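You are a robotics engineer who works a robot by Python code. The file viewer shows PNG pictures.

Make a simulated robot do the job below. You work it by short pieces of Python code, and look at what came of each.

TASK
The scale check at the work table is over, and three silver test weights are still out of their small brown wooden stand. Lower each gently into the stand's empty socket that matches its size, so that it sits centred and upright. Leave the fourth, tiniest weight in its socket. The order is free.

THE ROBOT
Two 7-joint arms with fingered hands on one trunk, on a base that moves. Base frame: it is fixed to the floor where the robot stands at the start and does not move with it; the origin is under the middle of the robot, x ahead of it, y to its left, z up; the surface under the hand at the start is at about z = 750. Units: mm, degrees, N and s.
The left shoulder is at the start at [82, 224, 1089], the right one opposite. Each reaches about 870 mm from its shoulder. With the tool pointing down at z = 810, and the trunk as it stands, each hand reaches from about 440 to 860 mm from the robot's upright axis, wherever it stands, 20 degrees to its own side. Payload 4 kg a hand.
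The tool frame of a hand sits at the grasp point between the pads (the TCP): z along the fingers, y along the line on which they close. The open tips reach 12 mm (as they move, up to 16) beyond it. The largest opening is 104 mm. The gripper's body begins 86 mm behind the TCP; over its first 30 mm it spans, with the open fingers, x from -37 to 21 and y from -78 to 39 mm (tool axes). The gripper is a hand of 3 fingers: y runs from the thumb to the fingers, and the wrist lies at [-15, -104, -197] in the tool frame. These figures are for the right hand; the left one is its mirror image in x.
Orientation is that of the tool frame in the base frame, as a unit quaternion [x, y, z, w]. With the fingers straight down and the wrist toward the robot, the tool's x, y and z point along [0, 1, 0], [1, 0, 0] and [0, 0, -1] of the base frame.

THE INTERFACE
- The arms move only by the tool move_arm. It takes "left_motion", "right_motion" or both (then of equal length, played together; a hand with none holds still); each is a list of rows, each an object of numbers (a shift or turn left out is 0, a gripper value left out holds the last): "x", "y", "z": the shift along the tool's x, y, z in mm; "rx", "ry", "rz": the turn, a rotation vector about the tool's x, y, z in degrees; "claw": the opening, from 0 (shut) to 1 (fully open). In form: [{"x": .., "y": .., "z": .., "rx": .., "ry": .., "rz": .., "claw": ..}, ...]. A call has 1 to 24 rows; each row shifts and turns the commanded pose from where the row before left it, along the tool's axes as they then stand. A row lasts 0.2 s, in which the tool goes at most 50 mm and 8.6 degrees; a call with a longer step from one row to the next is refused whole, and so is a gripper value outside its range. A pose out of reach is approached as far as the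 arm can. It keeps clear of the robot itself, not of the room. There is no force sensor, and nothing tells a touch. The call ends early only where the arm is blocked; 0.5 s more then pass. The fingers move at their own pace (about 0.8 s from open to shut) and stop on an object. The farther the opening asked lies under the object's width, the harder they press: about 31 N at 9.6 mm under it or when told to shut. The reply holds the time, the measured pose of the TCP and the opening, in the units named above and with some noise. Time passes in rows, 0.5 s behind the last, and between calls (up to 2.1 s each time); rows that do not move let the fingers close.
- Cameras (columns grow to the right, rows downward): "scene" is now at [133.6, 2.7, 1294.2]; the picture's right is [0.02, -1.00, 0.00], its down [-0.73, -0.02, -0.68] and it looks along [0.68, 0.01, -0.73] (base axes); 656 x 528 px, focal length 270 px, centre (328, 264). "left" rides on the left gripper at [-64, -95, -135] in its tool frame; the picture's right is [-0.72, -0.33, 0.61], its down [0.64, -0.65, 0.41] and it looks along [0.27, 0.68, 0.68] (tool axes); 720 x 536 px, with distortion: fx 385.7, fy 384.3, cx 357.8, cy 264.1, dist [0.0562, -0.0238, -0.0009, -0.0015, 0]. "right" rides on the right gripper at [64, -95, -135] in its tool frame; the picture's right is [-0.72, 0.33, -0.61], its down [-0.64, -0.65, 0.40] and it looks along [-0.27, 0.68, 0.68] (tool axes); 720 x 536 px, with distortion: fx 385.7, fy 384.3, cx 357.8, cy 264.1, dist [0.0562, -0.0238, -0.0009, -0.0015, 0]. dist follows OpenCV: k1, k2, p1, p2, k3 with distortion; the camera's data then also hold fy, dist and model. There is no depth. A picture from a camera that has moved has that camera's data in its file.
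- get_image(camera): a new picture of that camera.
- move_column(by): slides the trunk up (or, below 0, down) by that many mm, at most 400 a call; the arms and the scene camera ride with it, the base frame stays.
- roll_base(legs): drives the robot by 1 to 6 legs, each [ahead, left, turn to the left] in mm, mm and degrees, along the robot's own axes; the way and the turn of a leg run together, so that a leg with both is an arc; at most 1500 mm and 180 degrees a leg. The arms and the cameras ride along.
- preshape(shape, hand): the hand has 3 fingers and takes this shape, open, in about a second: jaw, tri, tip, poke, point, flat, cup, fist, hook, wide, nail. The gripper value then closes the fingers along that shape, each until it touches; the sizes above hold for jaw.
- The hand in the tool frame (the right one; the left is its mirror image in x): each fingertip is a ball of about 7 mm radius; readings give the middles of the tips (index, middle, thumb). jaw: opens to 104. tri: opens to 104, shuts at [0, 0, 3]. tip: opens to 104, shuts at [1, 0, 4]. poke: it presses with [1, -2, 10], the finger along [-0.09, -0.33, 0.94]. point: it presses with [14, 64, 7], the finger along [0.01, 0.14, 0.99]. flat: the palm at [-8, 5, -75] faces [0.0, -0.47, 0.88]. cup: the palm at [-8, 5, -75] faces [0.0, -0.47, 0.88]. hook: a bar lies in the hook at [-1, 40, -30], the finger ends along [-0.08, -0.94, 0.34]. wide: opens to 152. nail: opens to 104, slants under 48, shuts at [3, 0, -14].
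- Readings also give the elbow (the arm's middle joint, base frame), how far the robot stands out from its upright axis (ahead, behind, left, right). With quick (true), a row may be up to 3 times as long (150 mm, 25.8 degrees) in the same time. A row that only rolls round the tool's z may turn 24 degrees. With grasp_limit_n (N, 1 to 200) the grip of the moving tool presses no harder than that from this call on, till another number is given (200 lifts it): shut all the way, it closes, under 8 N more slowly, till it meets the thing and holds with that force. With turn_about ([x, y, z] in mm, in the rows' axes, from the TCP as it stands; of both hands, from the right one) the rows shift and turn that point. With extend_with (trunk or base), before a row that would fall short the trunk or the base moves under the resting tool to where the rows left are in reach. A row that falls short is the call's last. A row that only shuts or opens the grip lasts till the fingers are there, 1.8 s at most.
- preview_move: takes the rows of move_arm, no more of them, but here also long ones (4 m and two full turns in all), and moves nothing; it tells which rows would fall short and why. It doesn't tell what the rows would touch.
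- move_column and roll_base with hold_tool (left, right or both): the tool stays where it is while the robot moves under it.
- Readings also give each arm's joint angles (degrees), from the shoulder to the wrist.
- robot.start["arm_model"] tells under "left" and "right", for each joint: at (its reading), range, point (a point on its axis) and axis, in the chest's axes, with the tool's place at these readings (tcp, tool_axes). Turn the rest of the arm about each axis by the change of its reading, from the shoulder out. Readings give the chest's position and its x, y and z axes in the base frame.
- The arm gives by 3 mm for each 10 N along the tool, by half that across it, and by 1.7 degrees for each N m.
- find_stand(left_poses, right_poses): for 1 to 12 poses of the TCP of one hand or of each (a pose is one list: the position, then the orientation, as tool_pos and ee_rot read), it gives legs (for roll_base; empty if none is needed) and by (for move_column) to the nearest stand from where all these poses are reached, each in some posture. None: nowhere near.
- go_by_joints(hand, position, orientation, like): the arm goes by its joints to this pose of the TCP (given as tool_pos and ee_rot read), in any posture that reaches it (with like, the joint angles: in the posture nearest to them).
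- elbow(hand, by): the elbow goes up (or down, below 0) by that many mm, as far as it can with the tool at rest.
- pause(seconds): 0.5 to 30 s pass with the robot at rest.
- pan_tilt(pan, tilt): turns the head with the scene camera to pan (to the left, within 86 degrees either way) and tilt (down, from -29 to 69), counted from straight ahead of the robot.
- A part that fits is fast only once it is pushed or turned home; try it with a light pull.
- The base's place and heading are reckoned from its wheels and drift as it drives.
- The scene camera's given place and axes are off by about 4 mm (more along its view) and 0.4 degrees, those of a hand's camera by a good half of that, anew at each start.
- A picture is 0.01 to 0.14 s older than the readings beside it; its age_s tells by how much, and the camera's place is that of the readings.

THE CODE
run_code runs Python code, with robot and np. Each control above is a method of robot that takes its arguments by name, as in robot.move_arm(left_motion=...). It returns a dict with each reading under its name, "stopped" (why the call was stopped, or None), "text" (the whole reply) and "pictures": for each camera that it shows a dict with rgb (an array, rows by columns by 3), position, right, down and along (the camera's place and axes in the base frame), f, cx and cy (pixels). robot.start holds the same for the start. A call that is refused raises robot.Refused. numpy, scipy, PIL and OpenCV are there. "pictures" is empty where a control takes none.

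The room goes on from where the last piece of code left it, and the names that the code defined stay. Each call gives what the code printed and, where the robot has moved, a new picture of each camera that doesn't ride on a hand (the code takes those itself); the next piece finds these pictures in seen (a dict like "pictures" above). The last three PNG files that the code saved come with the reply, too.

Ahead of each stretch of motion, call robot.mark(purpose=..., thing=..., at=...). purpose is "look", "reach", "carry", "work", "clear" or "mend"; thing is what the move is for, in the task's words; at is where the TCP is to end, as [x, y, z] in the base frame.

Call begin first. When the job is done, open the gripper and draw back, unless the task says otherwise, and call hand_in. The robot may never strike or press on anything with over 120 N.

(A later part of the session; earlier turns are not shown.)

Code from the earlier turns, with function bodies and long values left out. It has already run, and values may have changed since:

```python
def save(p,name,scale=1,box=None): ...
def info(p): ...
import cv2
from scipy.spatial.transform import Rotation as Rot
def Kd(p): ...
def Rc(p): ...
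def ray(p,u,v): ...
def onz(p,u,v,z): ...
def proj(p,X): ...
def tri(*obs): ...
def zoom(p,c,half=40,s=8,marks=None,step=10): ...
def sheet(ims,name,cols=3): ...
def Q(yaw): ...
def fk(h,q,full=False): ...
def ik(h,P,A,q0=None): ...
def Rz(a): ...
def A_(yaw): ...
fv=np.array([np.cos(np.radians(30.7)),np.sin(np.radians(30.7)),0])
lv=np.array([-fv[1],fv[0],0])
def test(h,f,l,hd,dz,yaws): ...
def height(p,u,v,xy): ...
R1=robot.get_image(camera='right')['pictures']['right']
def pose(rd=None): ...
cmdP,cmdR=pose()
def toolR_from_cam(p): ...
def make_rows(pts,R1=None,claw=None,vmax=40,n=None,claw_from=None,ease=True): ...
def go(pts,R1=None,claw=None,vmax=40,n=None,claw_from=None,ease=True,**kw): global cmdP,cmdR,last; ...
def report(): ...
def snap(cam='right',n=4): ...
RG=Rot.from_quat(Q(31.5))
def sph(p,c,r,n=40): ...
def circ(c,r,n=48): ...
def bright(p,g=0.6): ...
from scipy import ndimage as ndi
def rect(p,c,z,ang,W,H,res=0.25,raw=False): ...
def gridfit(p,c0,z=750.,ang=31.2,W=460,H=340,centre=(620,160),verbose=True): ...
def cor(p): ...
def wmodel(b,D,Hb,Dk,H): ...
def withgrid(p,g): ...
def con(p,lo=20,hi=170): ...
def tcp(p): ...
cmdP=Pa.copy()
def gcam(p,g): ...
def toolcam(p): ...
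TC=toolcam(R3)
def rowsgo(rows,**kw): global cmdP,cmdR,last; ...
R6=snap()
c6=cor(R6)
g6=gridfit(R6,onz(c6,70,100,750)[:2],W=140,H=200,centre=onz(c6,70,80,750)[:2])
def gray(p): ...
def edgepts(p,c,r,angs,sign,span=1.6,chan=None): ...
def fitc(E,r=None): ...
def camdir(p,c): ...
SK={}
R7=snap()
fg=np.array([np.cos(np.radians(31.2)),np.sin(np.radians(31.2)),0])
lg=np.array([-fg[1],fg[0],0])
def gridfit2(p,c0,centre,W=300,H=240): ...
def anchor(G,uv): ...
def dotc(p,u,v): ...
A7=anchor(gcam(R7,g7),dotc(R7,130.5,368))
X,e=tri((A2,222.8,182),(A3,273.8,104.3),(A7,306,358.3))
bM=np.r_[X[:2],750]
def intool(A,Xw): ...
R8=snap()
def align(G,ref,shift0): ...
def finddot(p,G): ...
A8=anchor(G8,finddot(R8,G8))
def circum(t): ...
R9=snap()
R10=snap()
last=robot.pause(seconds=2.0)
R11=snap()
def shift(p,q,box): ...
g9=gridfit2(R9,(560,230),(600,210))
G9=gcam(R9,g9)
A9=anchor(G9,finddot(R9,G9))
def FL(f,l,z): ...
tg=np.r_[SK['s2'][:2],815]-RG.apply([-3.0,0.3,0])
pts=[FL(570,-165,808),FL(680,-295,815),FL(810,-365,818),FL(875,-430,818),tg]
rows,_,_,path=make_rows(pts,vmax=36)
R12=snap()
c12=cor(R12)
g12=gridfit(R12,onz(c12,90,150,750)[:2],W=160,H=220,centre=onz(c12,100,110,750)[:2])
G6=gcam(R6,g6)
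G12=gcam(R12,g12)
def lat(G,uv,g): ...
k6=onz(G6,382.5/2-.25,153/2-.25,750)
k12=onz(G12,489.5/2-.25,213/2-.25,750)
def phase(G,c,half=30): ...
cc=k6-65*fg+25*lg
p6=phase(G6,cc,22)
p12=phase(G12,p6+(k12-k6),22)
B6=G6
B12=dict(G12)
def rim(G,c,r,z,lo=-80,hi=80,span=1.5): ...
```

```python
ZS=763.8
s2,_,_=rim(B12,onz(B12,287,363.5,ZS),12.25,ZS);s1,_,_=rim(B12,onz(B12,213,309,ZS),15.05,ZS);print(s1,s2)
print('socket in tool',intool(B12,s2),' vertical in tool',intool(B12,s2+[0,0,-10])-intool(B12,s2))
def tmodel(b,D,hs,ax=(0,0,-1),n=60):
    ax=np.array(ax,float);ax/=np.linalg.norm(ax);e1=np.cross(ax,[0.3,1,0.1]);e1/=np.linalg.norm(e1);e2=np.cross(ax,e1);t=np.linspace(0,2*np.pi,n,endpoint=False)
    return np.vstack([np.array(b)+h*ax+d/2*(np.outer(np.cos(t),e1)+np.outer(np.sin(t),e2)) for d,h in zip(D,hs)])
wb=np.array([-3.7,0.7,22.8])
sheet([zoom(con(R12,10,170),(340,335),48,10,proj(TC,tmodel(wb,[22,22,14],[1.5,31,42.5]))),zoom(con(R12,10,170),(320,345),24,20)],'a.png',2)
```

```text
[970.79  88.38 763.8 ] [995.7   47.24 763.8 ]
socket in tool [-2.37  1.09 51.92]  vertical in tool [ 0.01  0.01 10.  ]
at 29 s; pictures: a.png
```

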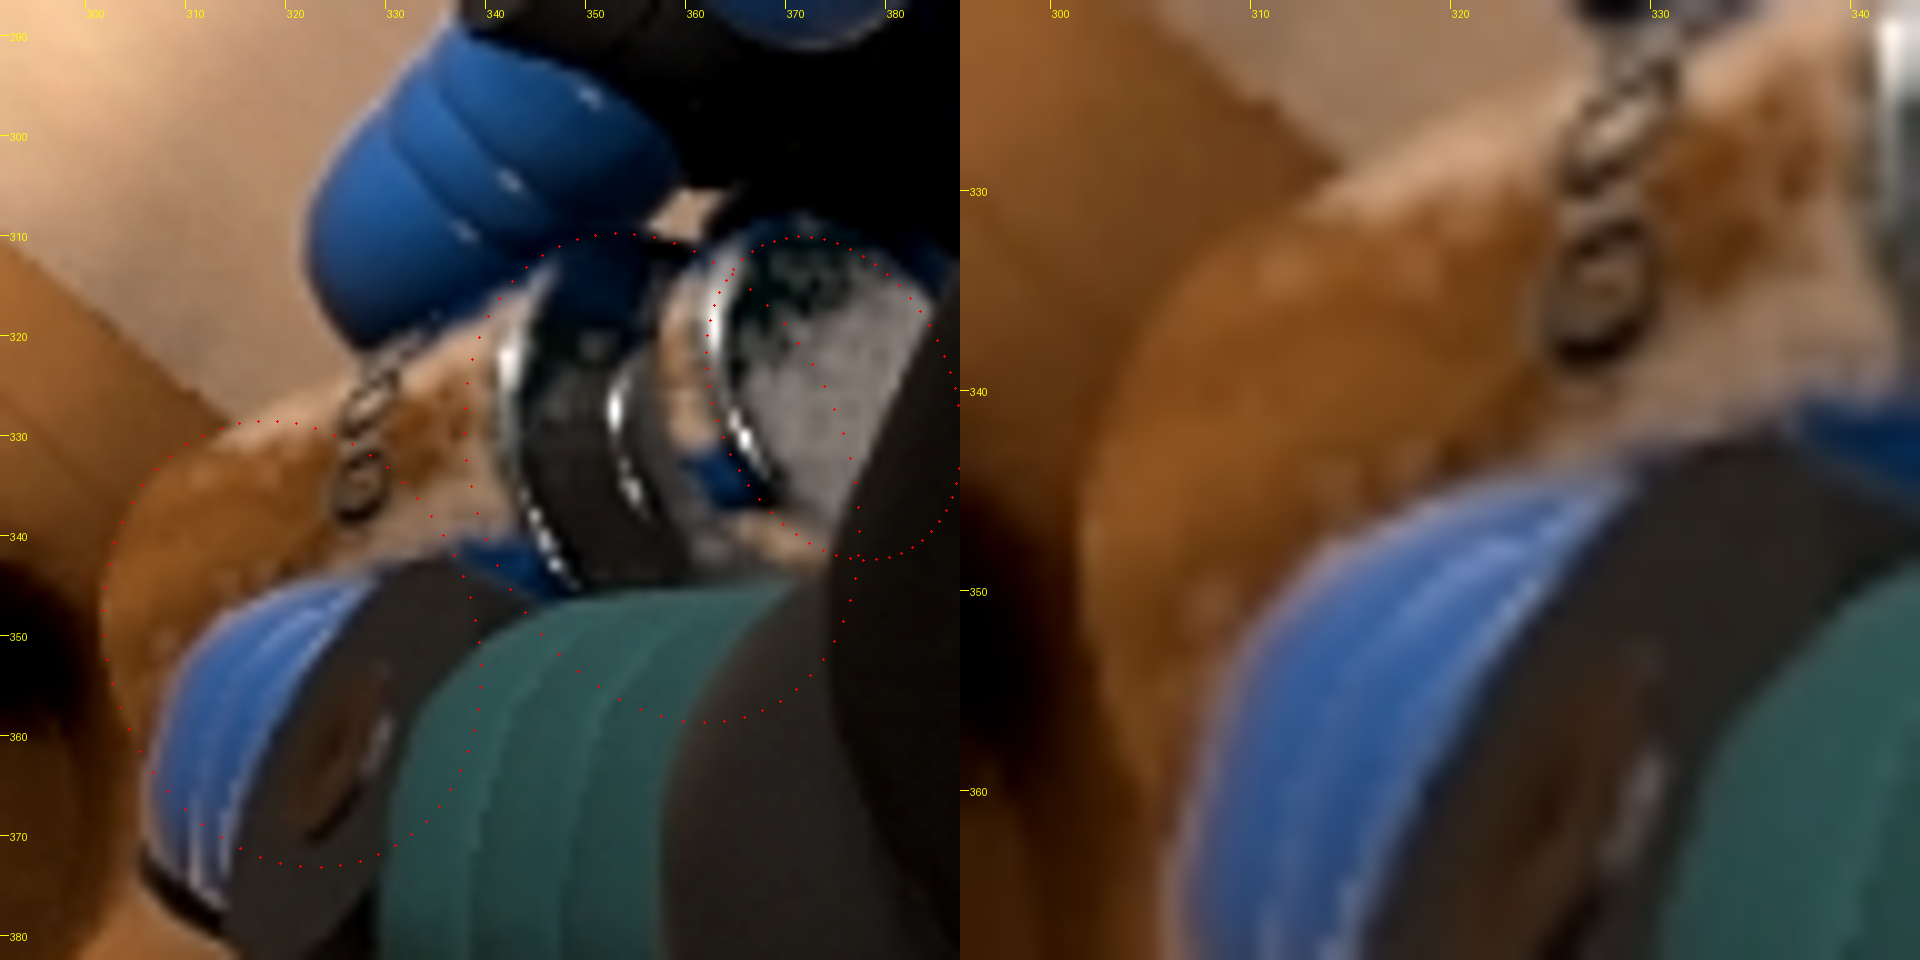

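```python
DB=np.array([-0.9,3.5,-0.7])
def locate(p):
    c=cor(p);g=gridfit(p,onz(c,90,150,750)[:2],W=160,H=240,centre=onz(c,100,130,750)[:2]);G=gcam(p,g)
    exp=c['position']+DB
    G['position']=np.r_[exp[:2],G['position'][2]]
    ph=phase(G,p6,22);G['position']=G['position']+(p6-ph);print('loc-cor',G['position']-c['position']);return G
tg=cmdP+cmdR.apply([1.3,0.4,26])
go([cmdP+cmdR.apply([1.3,0.4,12]),tg],vmax=9)
R13=snap();B13=locate(R13)
a=rim(B13,s1,15.05,ZS);print('s1 check',a[0]-s1,a[1:])
print('socket in tool',intool(B13,s2),'minus weight',intool(B13,s2)-wb, 'wshift',shift(R12,R13,(338,312,374,342)))
zoom(con(R13,5,150),(325,345),44,12,np.vstack([proj(TC,tmodel(wb,[22],[1.5])),proj(B13,circ(s2,12.25))])).save('a.png')
```

```text
t 30.0 stopped None pos [994.   47.2 791. ] err [ 0.24 -0.41  2.  ] roterr [-0.2, 0.11, 0.09] open 13.6 tips [[5.5, 10.5, 5.1], [-11.0, 12.8, 3.8], [0.5, -16.8, 1.9]] q [67.1, 40.4, -61.3, 48.4, 63.1, -49.3, 25.2]
n 97 rms 0.03 height over mat 176.72 mat z 749.88 rot corr (f,l,z) [-0.08, 0.07, 0.04]
loc-cor [-0.58  1.87 -0.89]
s1 check [-0.02  0.08  0.  ] (np.float64(14.982954992983377), np.float64(0.07008969141758933))
socket in tool [-4.22  0.09 26.93] minus weight [-0.52 -0.61  4.13] wshift [ 0.04 -0.02  0.96]
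at 30 s; pictures: scene, a.png
```

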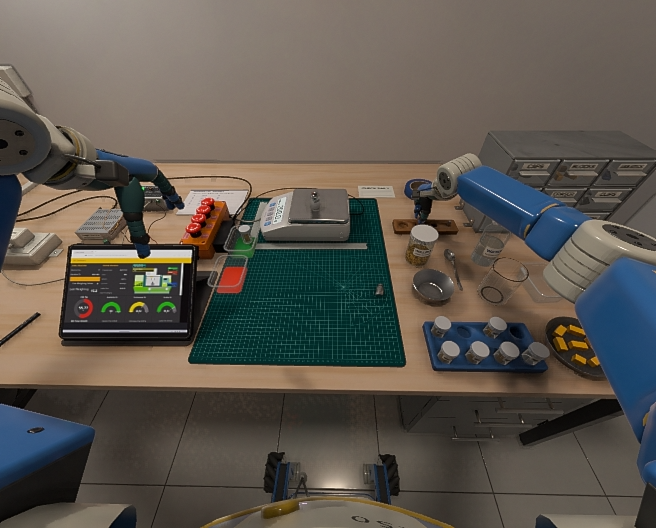

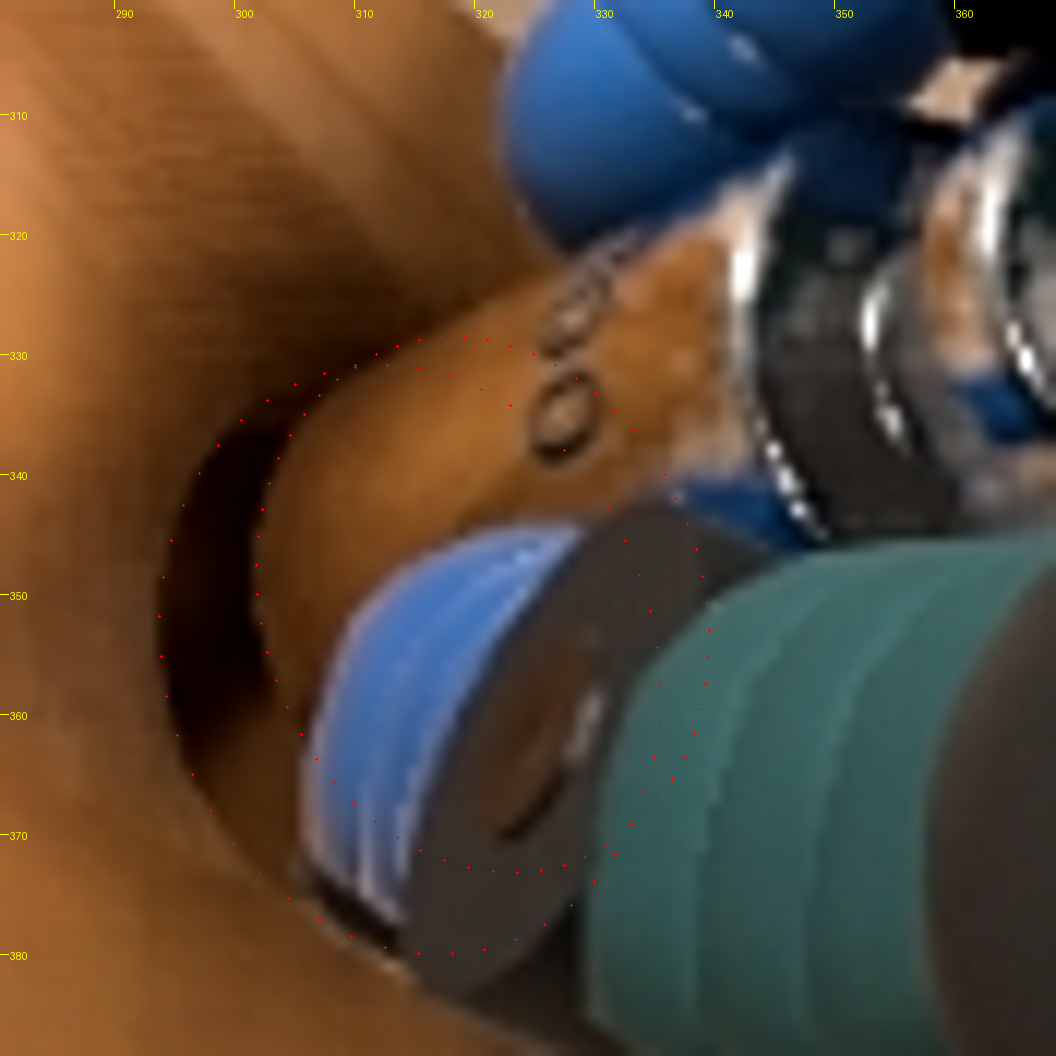

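```python
rowsgo([{'x':-0.5,'y':-0.6,'z':1.0},{'z':2},{'z':2.5},{'z':2.5},{'z':2.5},{'z':1.5}])
R14=snap();B14=locate(R14)
a=rim(B14,s1,15.05,ZS);print('s1 check',a[0]-s1,a[1:])
print('socket in tool',intool(B14,s2),'minus weight',intool(B14,s2)-wb, 'wshift',shift(R13,R14,(338,312,374,342)))
zoom(con(R14,5,150),(335,340),48,11,proj(B14,circ(s2,12.25))).save('a.png')
```

```text
t 31.5 stopped None pos [993.9  44.4 778.5] err [ 0.39 -2.47  1.5 ] roterr [-0.04, 0.16, 0.09] open 13.6 tips [[5.5, 10.5, 5.1], [-11.0, 12.8, 3.8], [0.5, -16.8, 1.9]] q [66.1, 40.0, -61.3, 47.9, 62.6, -48.1, 25.2]
n 83 rms 0.05 height over mat 163.68 mat z 749.22 rot corr (f,l,z) [-0.07, 0.1, 0.08]
loc-cor [-1.75  2.59 -0.23]
s1 check [-0.02  0.06  0.  ] (np.float64(14.937455793637241), np.float64(0.07497774297459359))
socket in tool [-2.65  1.75 13.95] minus weight [ 1.05  1.05 -8.85] wshift [ 0.09 -0.03  0.95]
at 31 s; pictures: scene, a.png
```

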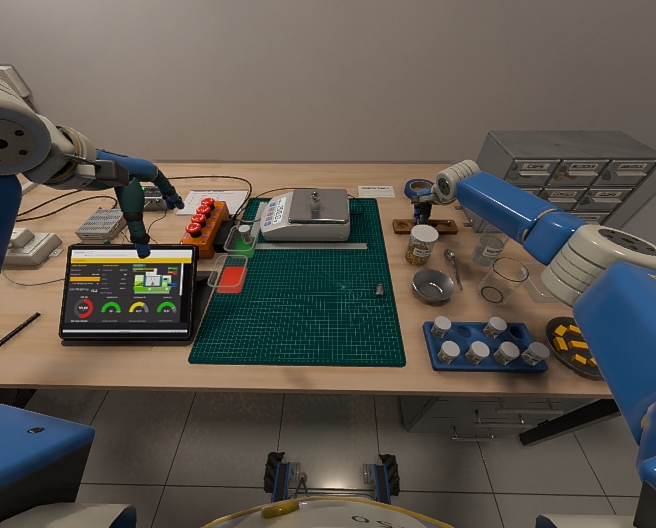

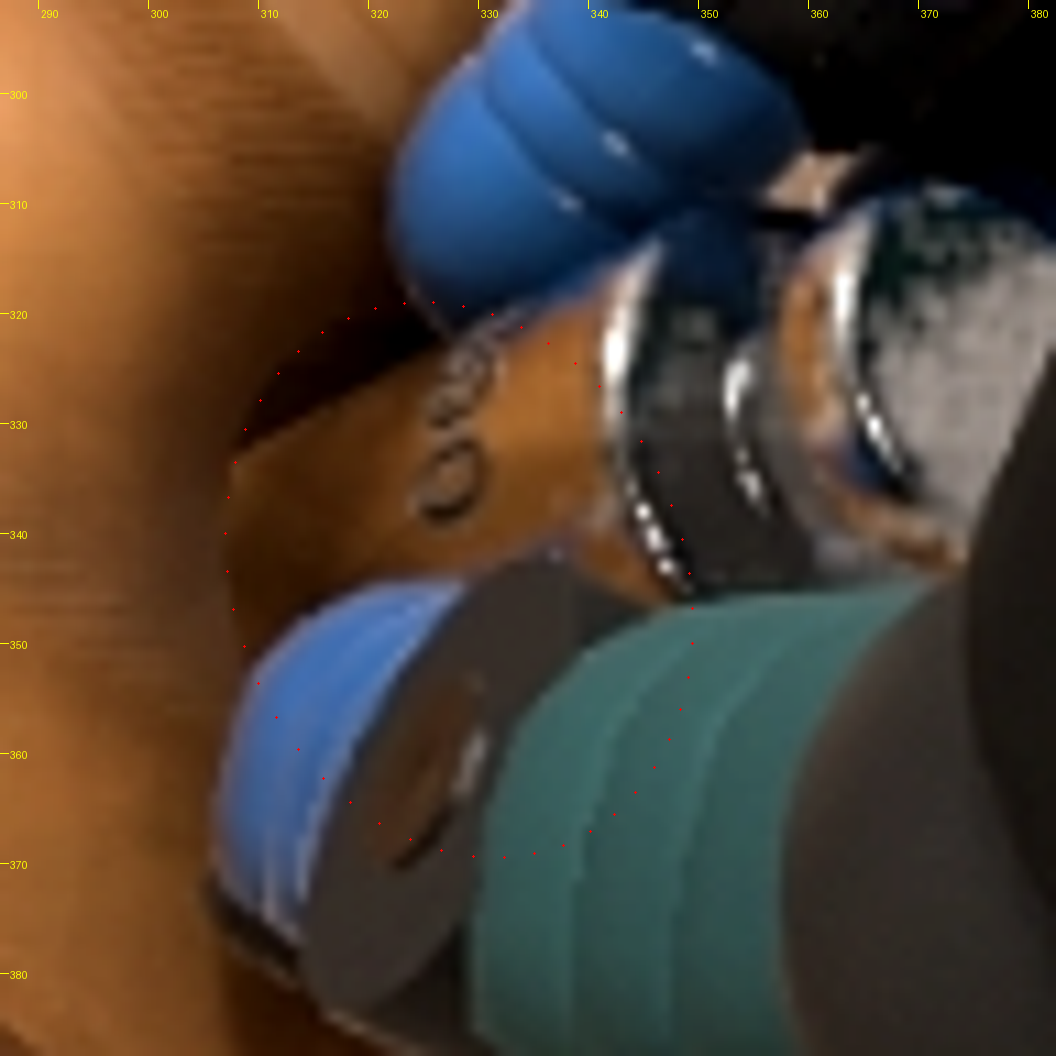

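```python
rowsgo([{'x':0.6,'y':0.6,'z':0.6},{'z':0.9}])
R15=snap();B15=locate(R15)
print('socket minus weight',intool(B15,s2)-wb, 'wshift',shift(R14,R15,(338,312,374,342)))
```

```text
t 32.3 stopped None pos [993.   47.1 778.1] err [-0.71 -0.59  2.6 ] roterr [0.0, 0.0, -0.07] open 13.6 tips [[5.5, 10.5, 5.1], [-11.0, 12.8, 3.8], [0.5, -16.8, 1.9]] q [66.1, 39.7, -61.3, 47.6, 62.6, -48.0, 25.2]
n 84 rms 0.04 height over mat 163.28 mat z 750.12 rot corr (f,l,z) [-0.19, 0.07, -0.03]
loc-cor [-0.43  2.75 -1.12]
socket minus weight [ 0.17  0.54 -9.13] wshift [-0.09  0.13  0.95]
at 32 s; pictures: scene
```

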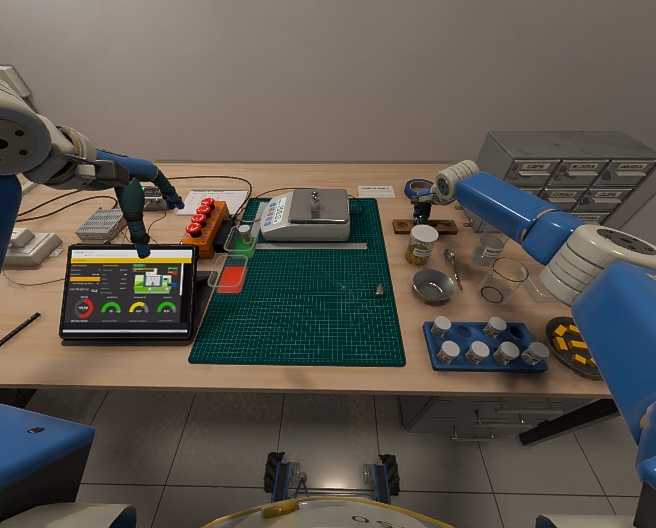

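```python
robot.mark(purpose='clear',thing='middle silver test weight',at=[float(cmdP[0]),float(cmdP[1]),835])
rowsgo([{'claw':0.2},{'claw':0.28},{'claw':0.36}])
R16=snap();print('wshift',shift(R15,R16,(338,312,374,342)))
zoom(con(R16,5,150),(335,340),56,9).save('a.png')
A1=anchor
print('big top',tri((cor(R7),515.3,54.3),(cor(R1),269,57)),'base',tri((cor(R7),472,95),(cor(R1),250,90)))
```

```text
t 34.0 stopped None pos [992.9  47.4 777.7] err [-0.81 -0.29  2.2 ] roterr [-0.1, 0.06, -0.07] open 39.4 tips [[6.2, 27.4, 3.0], [-11.5, 24.3, 4.3], [0.1, -26.7, 3.1]] q [66.1, 39.6, -61.3, 47.3, 62.6, -48.0, 25.0]
wshift [0.05 1.45 0.83]
big top (array([827.59, 309.8 , 883.87]), [0.8, 0.8]) base (array([827.74, 308.24, 836.56]), [0.3, 0.3])
at 34 s; pictures: scene, a.png
```

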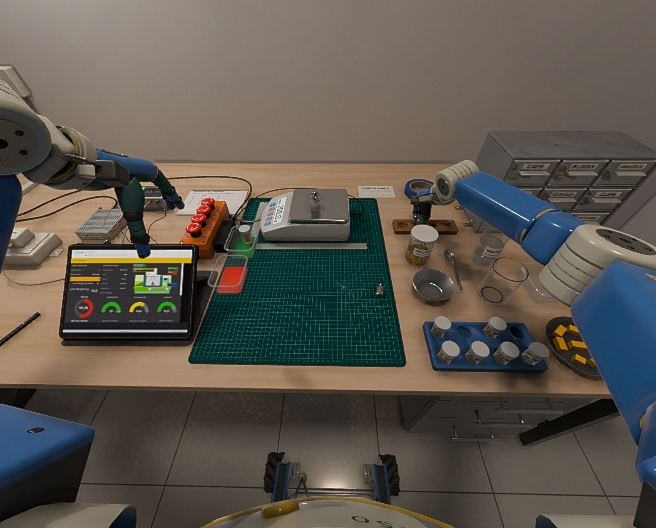

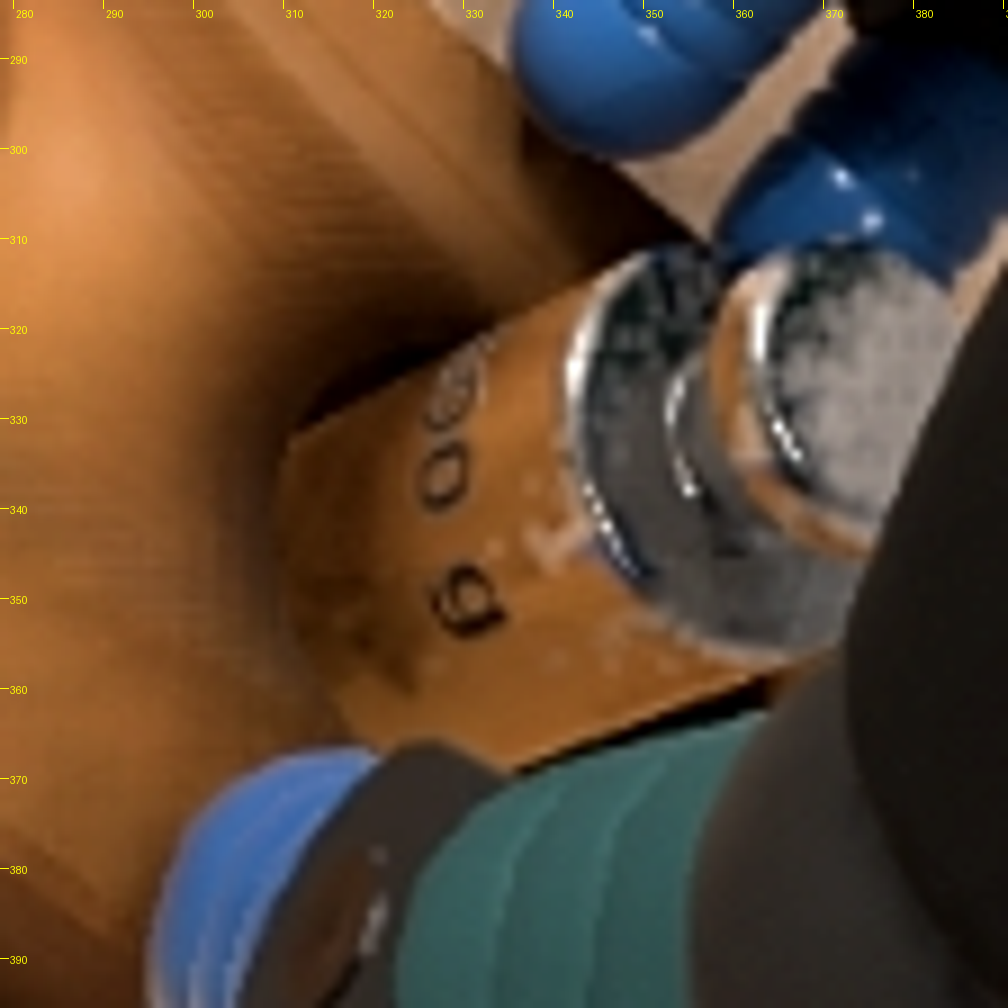

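```python
bb=np.array([827.3,309.0,833])
ch=np.array(last['chest position']);CA=np.array(last['chest axes']);print(ch)
for yaw in (20,31.5,45,60):
    for z in (858,915):
        q,e,mg=ik('right',CA@(np.r_[bb[:2],z]-ch),CA@A_(yaw),last['right_joint angles']);print(yaw,z,q.round(),round(e,1),round(mg))
tg=bb-RG.apply([-3,0.5,0]);tg[2]=916
pts=[cmdP+[0,0,75],FL(875,-380,915),FL(870,-230,928),tg]
rows,_,_,path=make_rows(pts,vmax=45,claw=.48,claw_from=.36);print(np.c_[path@fv,path@lv,path[:,2]].round())
print(robot.preview_move(right_motion=rows)['text'])
rows,_,_,path=make_rows(pts+[tg-[0,0,58]],vmax=45);print(robot.preview_move(right_motion=rows)['text'])
```

```text
[ 184.9 -141.6 1089.9]
20 858 [ 91.  -3. -79.  11.  67. -58.  51.] 8.4 9
20 915 [ 96.  -1. -78.  11.  69. -62.  49.] 6.2 9
31.5 858 [ 91.  -1. -77.  11.  71. -53.  37.] 1.9 9
31.5 915 [ 95.   2. -75.  14.  72. -58.  36.] 0.1 12
45 858 [ 89.   3. -71.  17.  73. -50.  21.] 0.0 15
45 915 [ 92.   7. -65.  22.  69. -57.  22.] 0.0 20
60 858 [ 89.   3. -76.  11.  95. -48.  -6.] 3.1 9
60 915 [ 94.   5. -72.  11.  93. -53.  -6.] 1.0 9
[[ 879. -466.  788.]
 [ 879. -464.  825.]
 [ 878. -444.  865.]
 [ 876. -409.  892.]
 [ 875. -368.  910.]
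 [ 873. -324.  919.]
 [ 872. -279.  923.]
 [ 870. -234.  925.]
 [ 869. -189.  921.]
 [ 869. -163.  917.]
 [ 869. -154.  916.]]
every row is in reach
right fingertips at the last pose, as now bent (base frame): [[845.0, 330.0, 914.0], [852.0, 314.0, 914.0], [802.0, 296.0, 914.0]]
every row is in reach
right fingertips at the last pose, as now bent (base frame): [[845.0, 330.0, 856.0], [852.0, 314.0, 856.0], [802.0, 296.0, 856.0]]
at 34 s; pictures: scene
```

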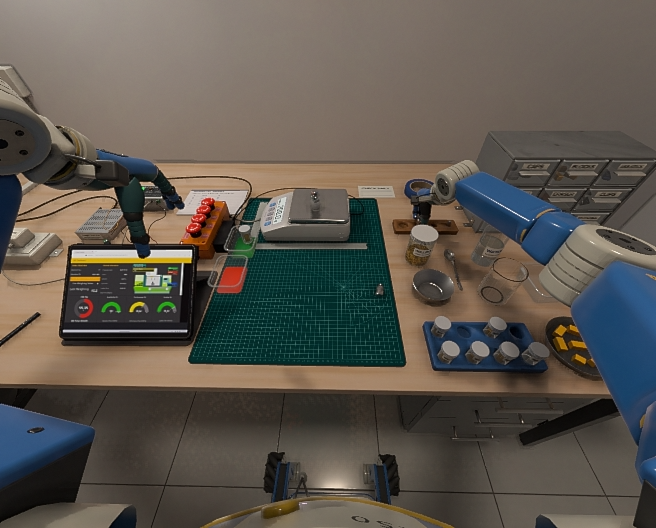

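```python
RB=Rot.from_quat(Q(45))
tg=bb-RB.apply([-3,0.5,0]);tg[2]=916
pts=[cmdP+[0,0,85],FL(873,-380,915),FL(868,-230,928),tg]
rows,_,_,path=make_rows(pts,RB,vmax=45,claw=.48,claw_from=.36);print(np.c_[path@fv,path@lv,path[:,2]].round())
print(robot.preview_move(right_motion=rows)['text'])
robot.mark(purpose='reach',thing='big silver test weight on the scale',at=[float(tg[0]),float(tg[1]),858])
go(pts,RB,vmax=45,claw=.48,claw_from=.36)
R17=snap();save(R17,'r.png',2);print(tcp(R17)[0]);L17=snap('left')
sheet([zoom(bright(R17,.8),(300,355),60,8),zoom(bright(L17,.8),(503,40),40,12)],'a.png',2)
```

```text
[[ 879. -466.  787.]
 [ 879. -466.  821.]
 [ 878. -454.  859.]
 [ 876. -424.  887.]
 [ 874. -388.  905.]
 [ 872. -349.  915.]
 [ 871. -308.  921.]
 [ 869. -267.  924.]
 [ 868. -227.  925.]
 [ 868. -186.  921.]
 [ 868. -162.  917.]
 [ 868. -154.  916.]]
every row is in reach
right fingertips at the last pose, as now bent (base frame): [[839.0, 333.0, 914.0], [850.0, 320.0, 914.0], [805.0, 291.0, 914.0]]
t 37.7 stopped None pos [825.9 309.8 918. ] err [ 1.07 -0.97  2.  ] roterr [0.06, -0.15, -0.03] open 49.0 tips [[7.2, 31.9, 4.1], [-11.7, 32.0, 3.4], [-0.5, -31.7, 3.4]] q [90.6, 9.0, -62.0, 26.9, 64.9, -58.8, 24.5]
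[826.74 309.75 918.86]
at 38 s; pictures: scene, r.png, a.png
```

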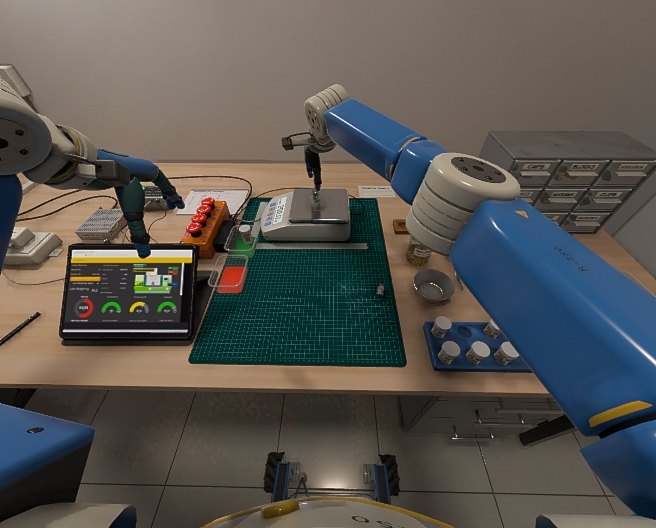

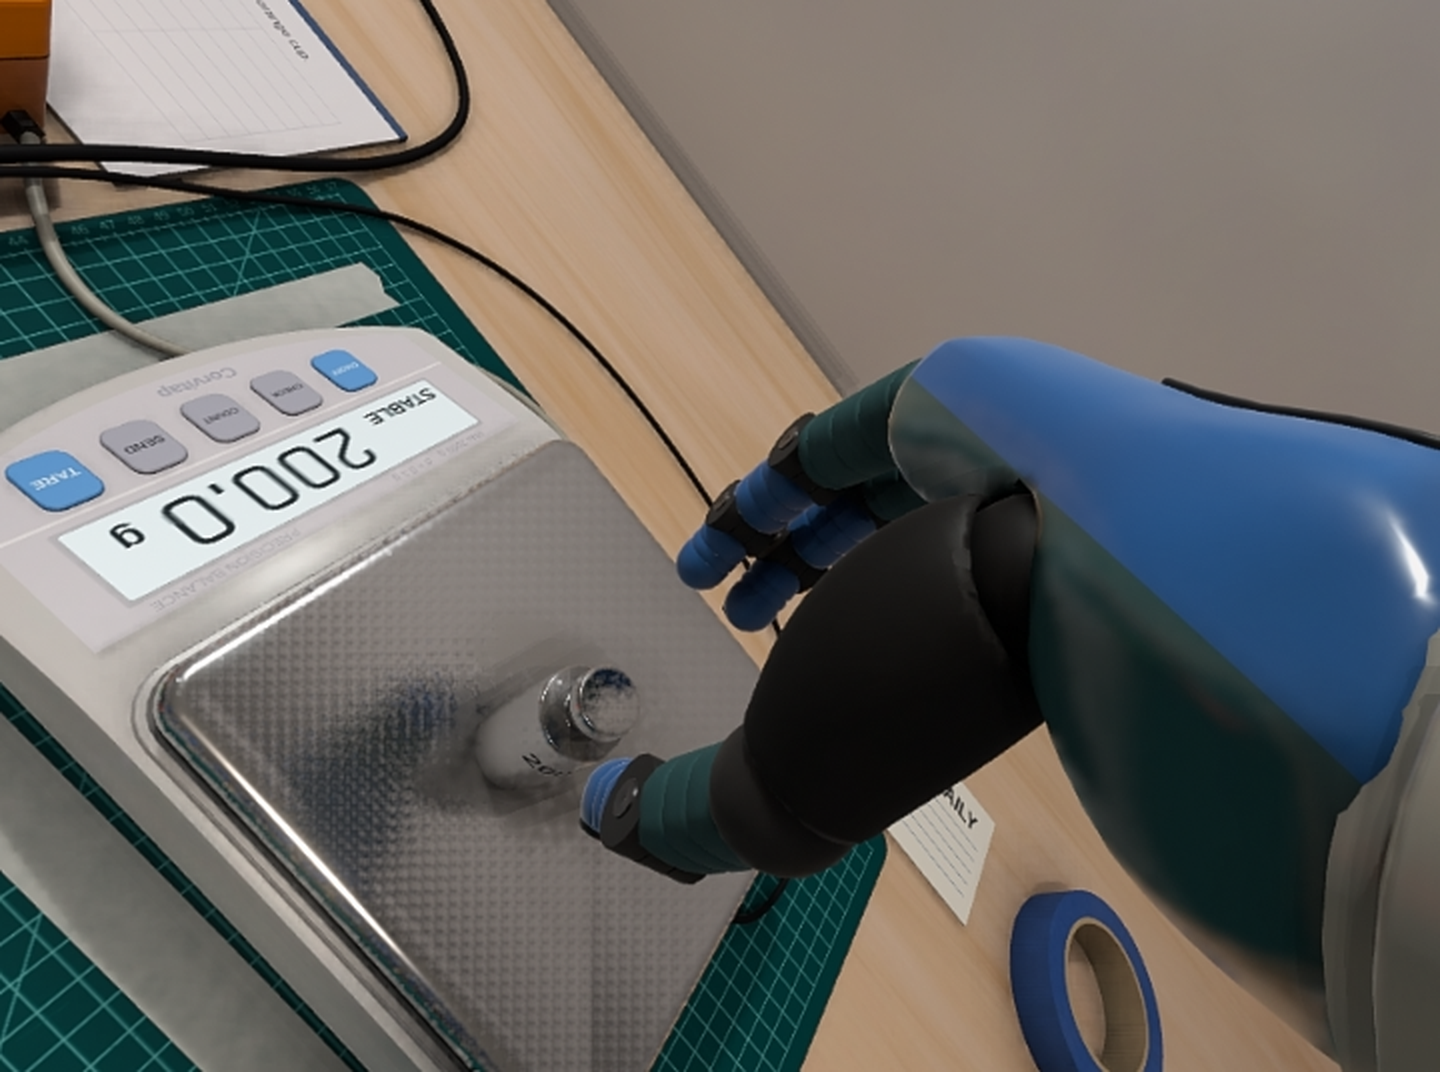

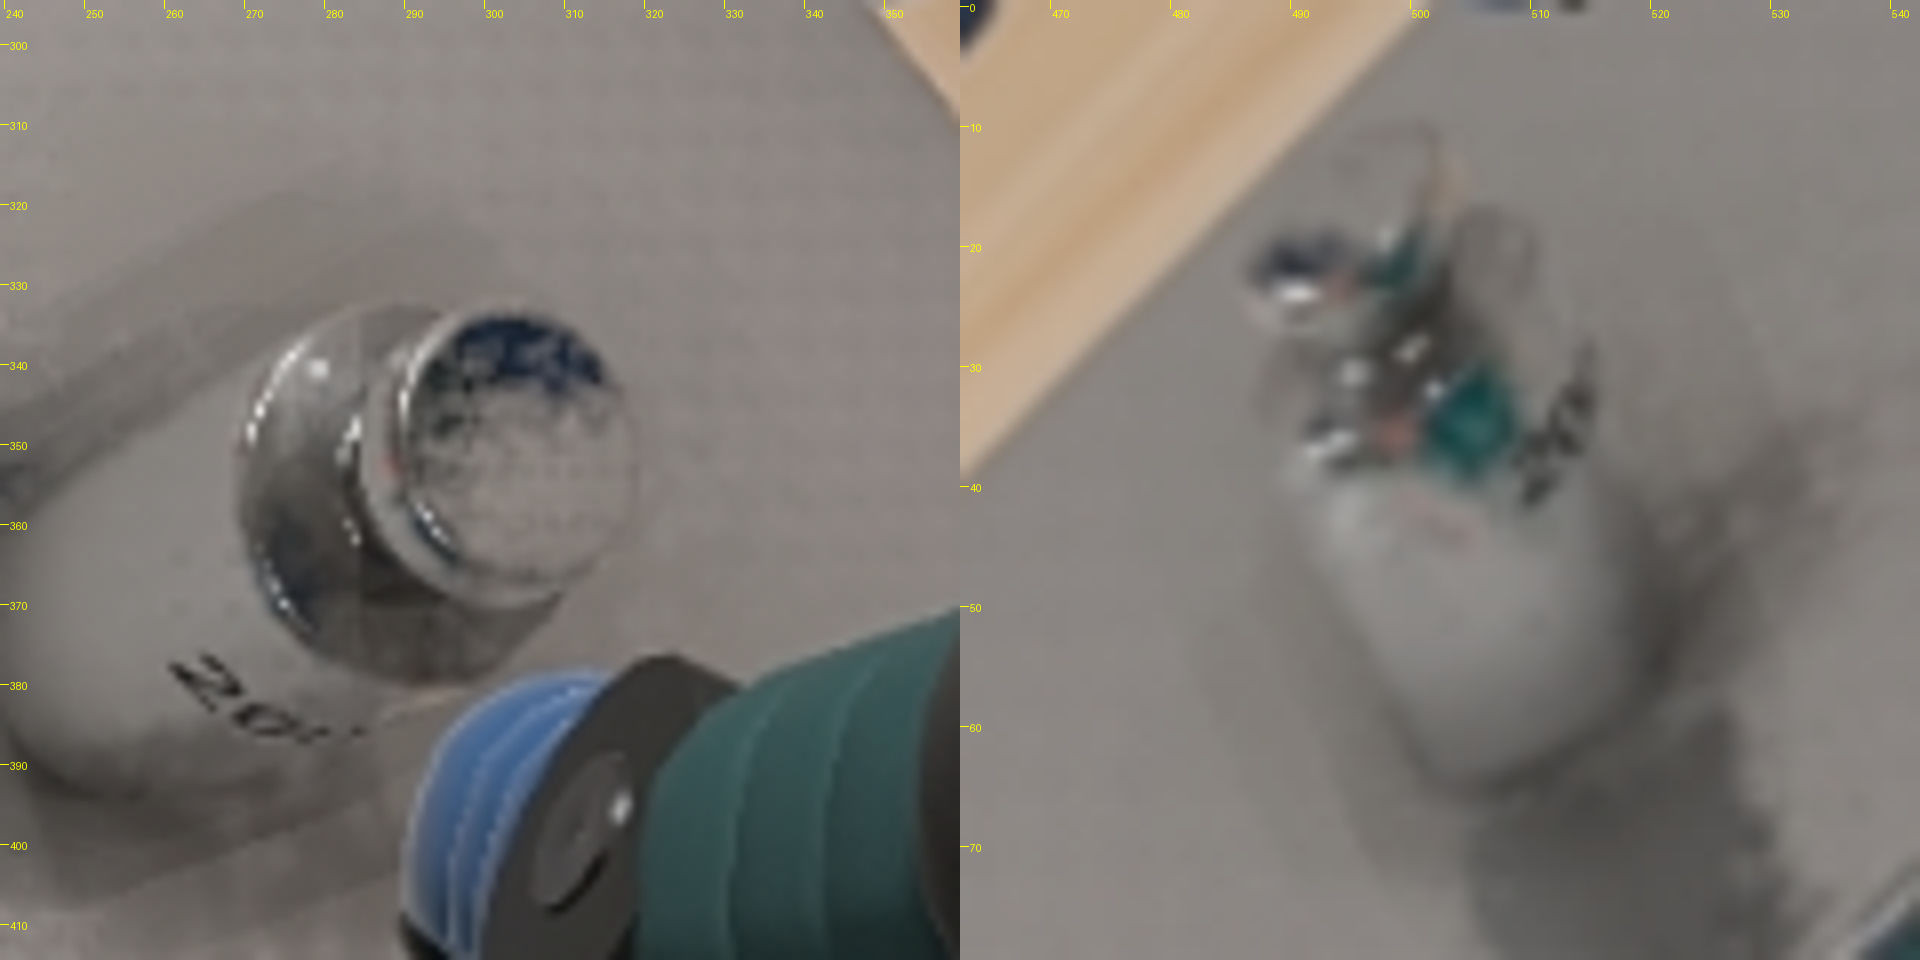

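```python
c17=cor(R17)
A7c=dict(A7);A7c['position']=A7['position']-np.array([-2.2,3.0,-0.8])
Xb,e=tri((c17,304.2,350.3),(A7c,515.5,54.5),(cor(R1),269,57));print(Xb,e)
Xb,e=tri((c17,304.2,350.3),(A7c,515.5,54.5));print(Xb,e)
print('base',height(c17,260.5,371.5,Xb[:2]),height(A7c,471,96,Xb[:2]))
zb=832.0
def wm(b,D,hs): return np.vstack([circ(np.array(b)+[0,0,h],d/2,60) for d,h in zip(D,hs)])
m=wm([Xb[0],Xb[1],zb],[28,28,18],[1.5,38,Xb[2]-zb])
sheet([zoom(bright(R17,.8),(280,360),52,9,proj(c17,m)),zoom(bright(R7,.8),(492,77),39,12,proj(A7c,m))],'a.png',2)
print('top in tool',intool(c17,Xb))
```

```text
[829.45 310.99 883.1 ] [0.5, 0.7, 1.1]
[829.48 311.17 883.8 ] [0.0, 0.0]
base [829.52 310.99 833.55] [830.24 309.15 833.93]
top in tool [-0.82  2.92 35.05]
at 38 s; pictures: a.png
```

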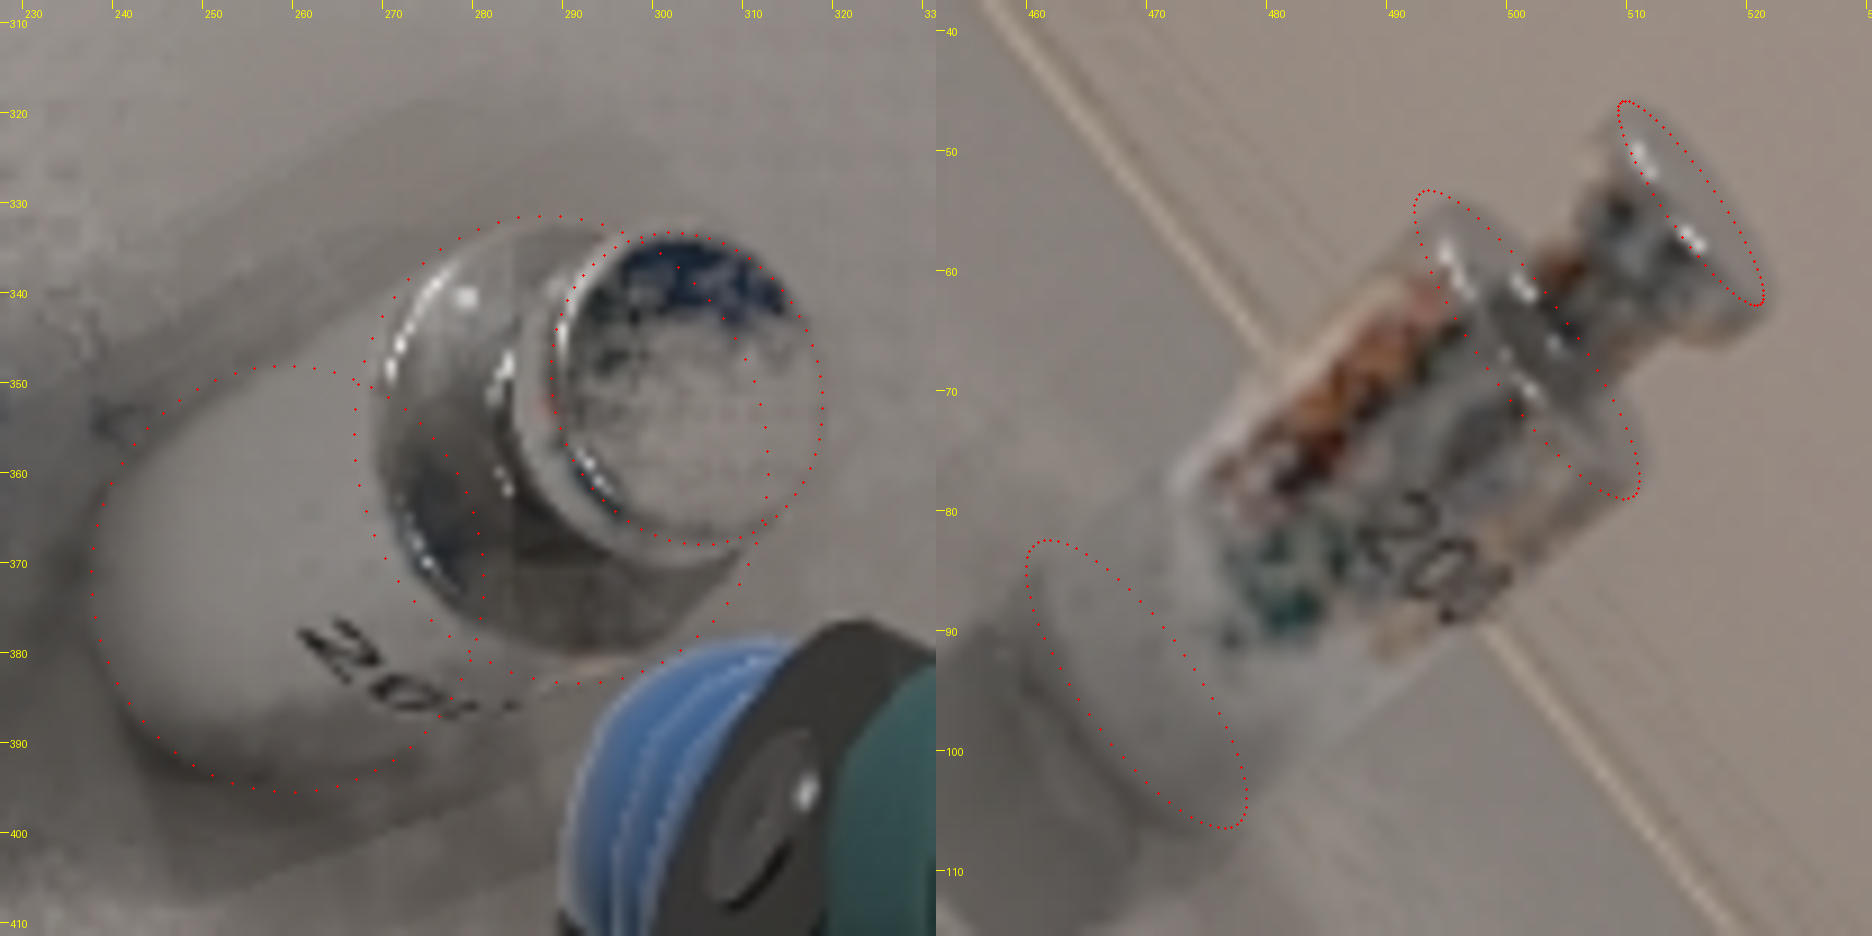

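```python
tg=cmdP+cmdR.apply([2.4,2.3,59])
go([tg+[0,0,34],tg],claw=0.40,claw_from=0.48,vmax=20)
R18=snap();c18=cor(R18);print(tcp(R18)[0],'top in tool',intool(c18,Xb))
zoom(bright(R18,.8),(345,340),62,8,proj(c18,m)).save('a.png');save(R18,'r.png',2)
```

```text
t 40.1 stopped None pos [826.2 312.  857.1] err [ 1.45 -2.09  0.1 ] roterr [-0.3, -0.12, -0.03] open 42.6 tips [[6.2, 27.7, 4.6], [-11.0, 28.3, 4.0], [-0.4, -29.0, 2.6]] q [86.6, 4.7, -62.1, 21.3, 62.8, -52.9, 23.1]
[824.96 312.63 858.12] top in tool [ -4.3    2.24 -25.67]
at 40 s; pictures: scene, a.png, r.png
```

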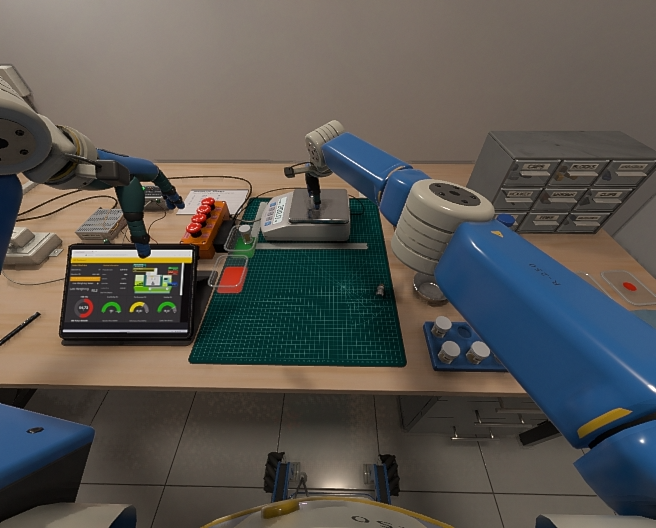

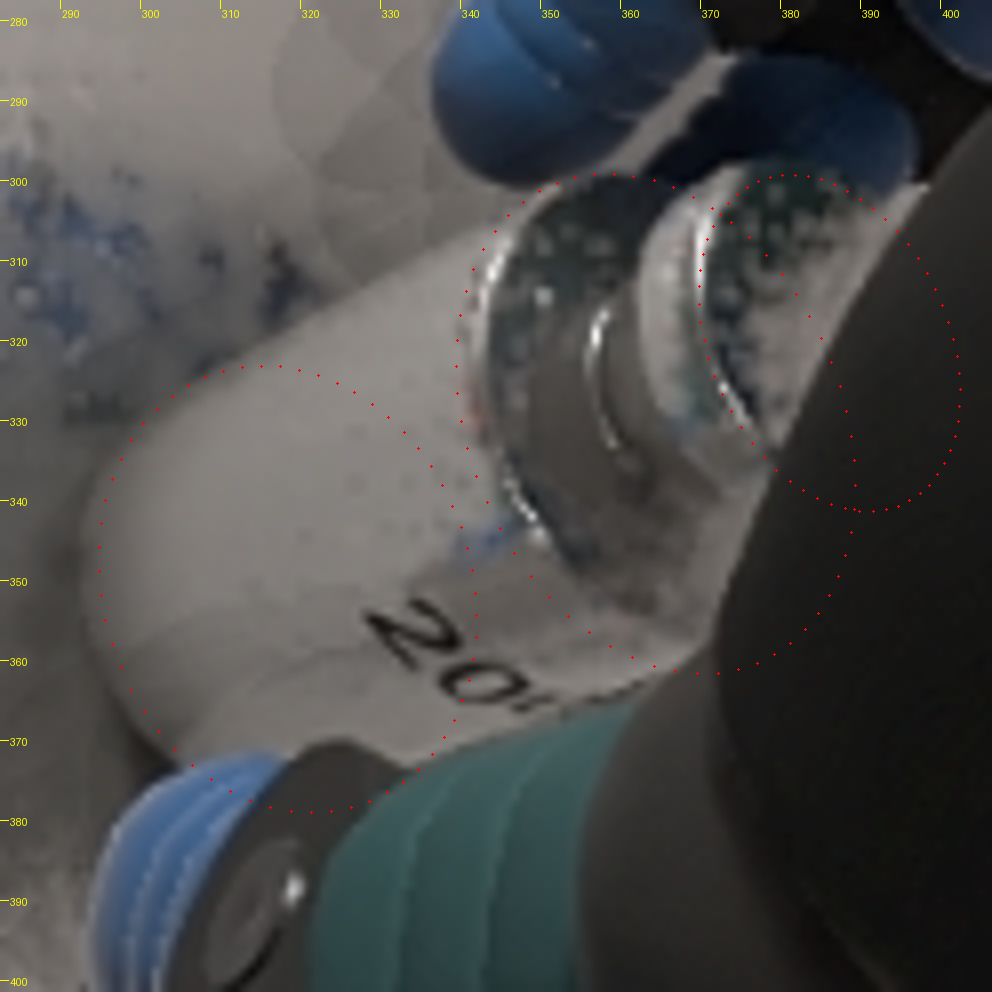

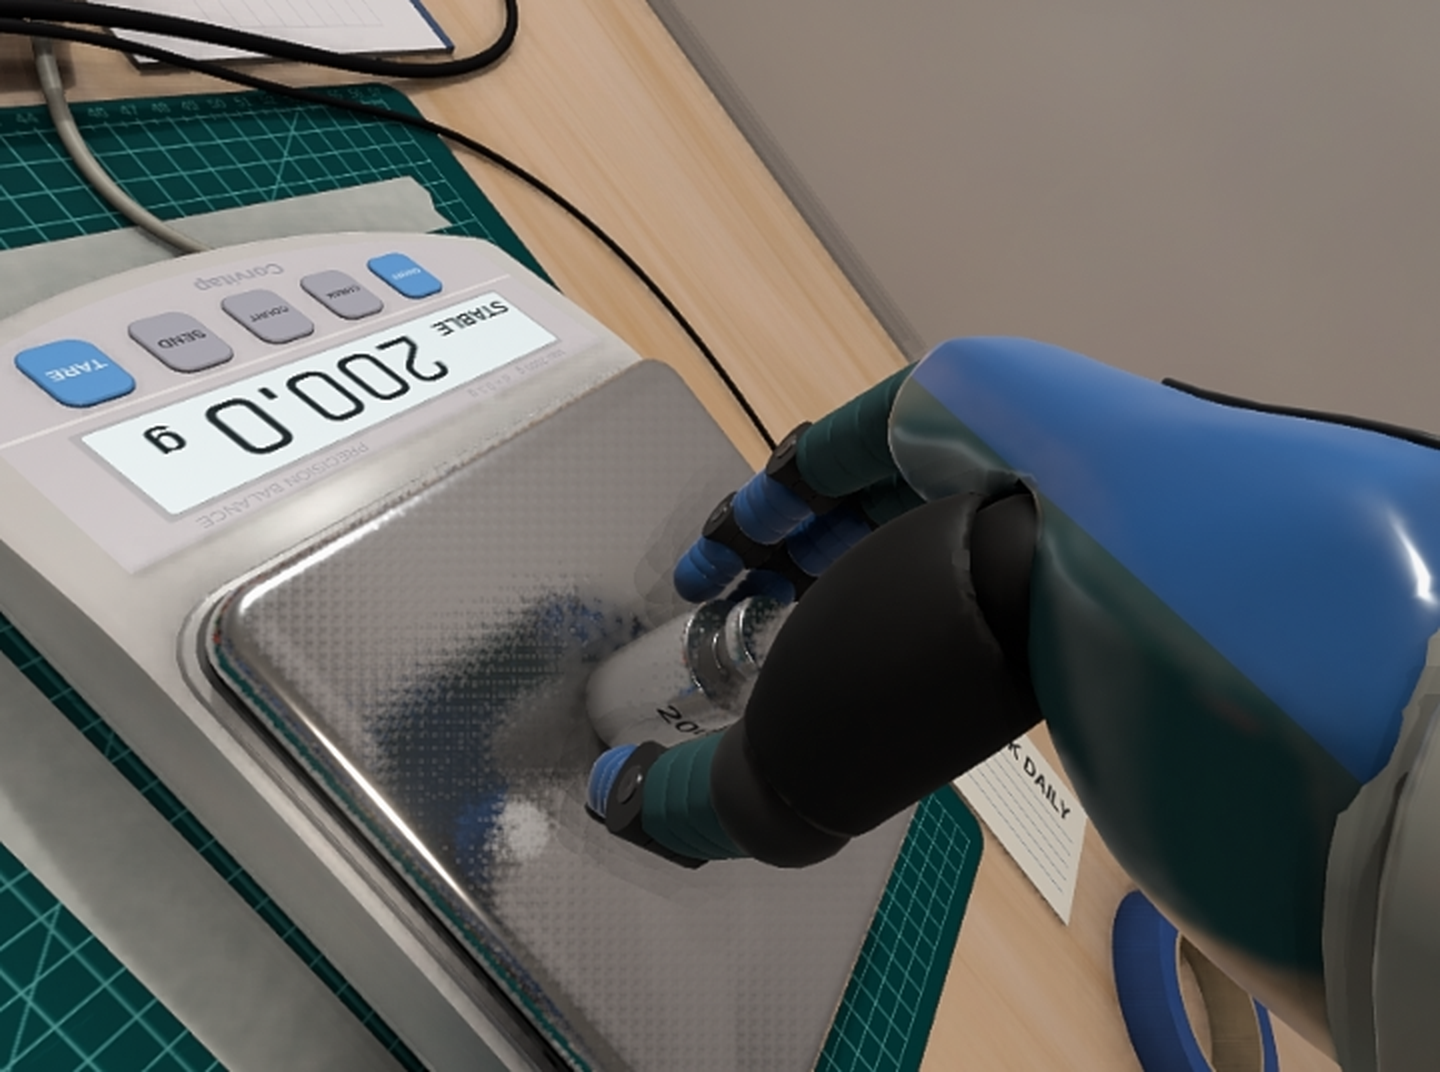

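```python
rowsgo([{'x':-0.8,'y':1.2,'claw':0.34},{'claw':0.0},{},{}],grasp_limit_n=15)
print(circum(last['right_fingertips']))
R19=snap()
robot.mark(purpose='carry',thing='big silver test weight',at=[970,87,782])
rowsgo([{'z':-2},{'z':-4},{'z':-4}])
print(circum(last['right_fingertips']))
R20=snap()
print('wshift',shift(R18,R19,(338,302,378,340)),shift(R19,R20,(338,302,378,340)))
sheet([zoom(bright(p,.7),(342,338),58,8) for p in (R19,R20)],'a.png',2);save(R20,'r.png',1.5)
```

```text
t 42.2 stopped None pos [826.  312.1 857.6] err [-0.17 -2.27  0.6 ] roterr [-0.11, 0.04, -0.03] open 21.5 tips [[6.3, 15.4, 3.7], [-11.2, 13.3, 3.4], [0.6, -20.6, 3.2]] q [87.3, 3.2, -61.4, 17.8, 63.7, -52.2, 20.9]
(array([-0.49, -1.98]), np.float64(18.655893172122024))
t 43.4 stopped None pos [826.1 312.2 869.8] err [-0.07 -2.17  2.8 ] roterr [-0.11, 0.04, -0.03] open 20.4 tips [[7.2, 13.8, 4.3], [-11.5, 13.1, 3.9], [0.6, -20.6, 3.2]] q [87.8, 4.4, -61.3, 20.0, 63.3, -53.6, 22.0]
(array([-1.56, -2.35]), np.float64(18.37447884058015))
wshift [-3.14  1.87  0.89] [-0.96 -0.78  0.87]
at 43 s; pictures: scene, a.png, r.png
```

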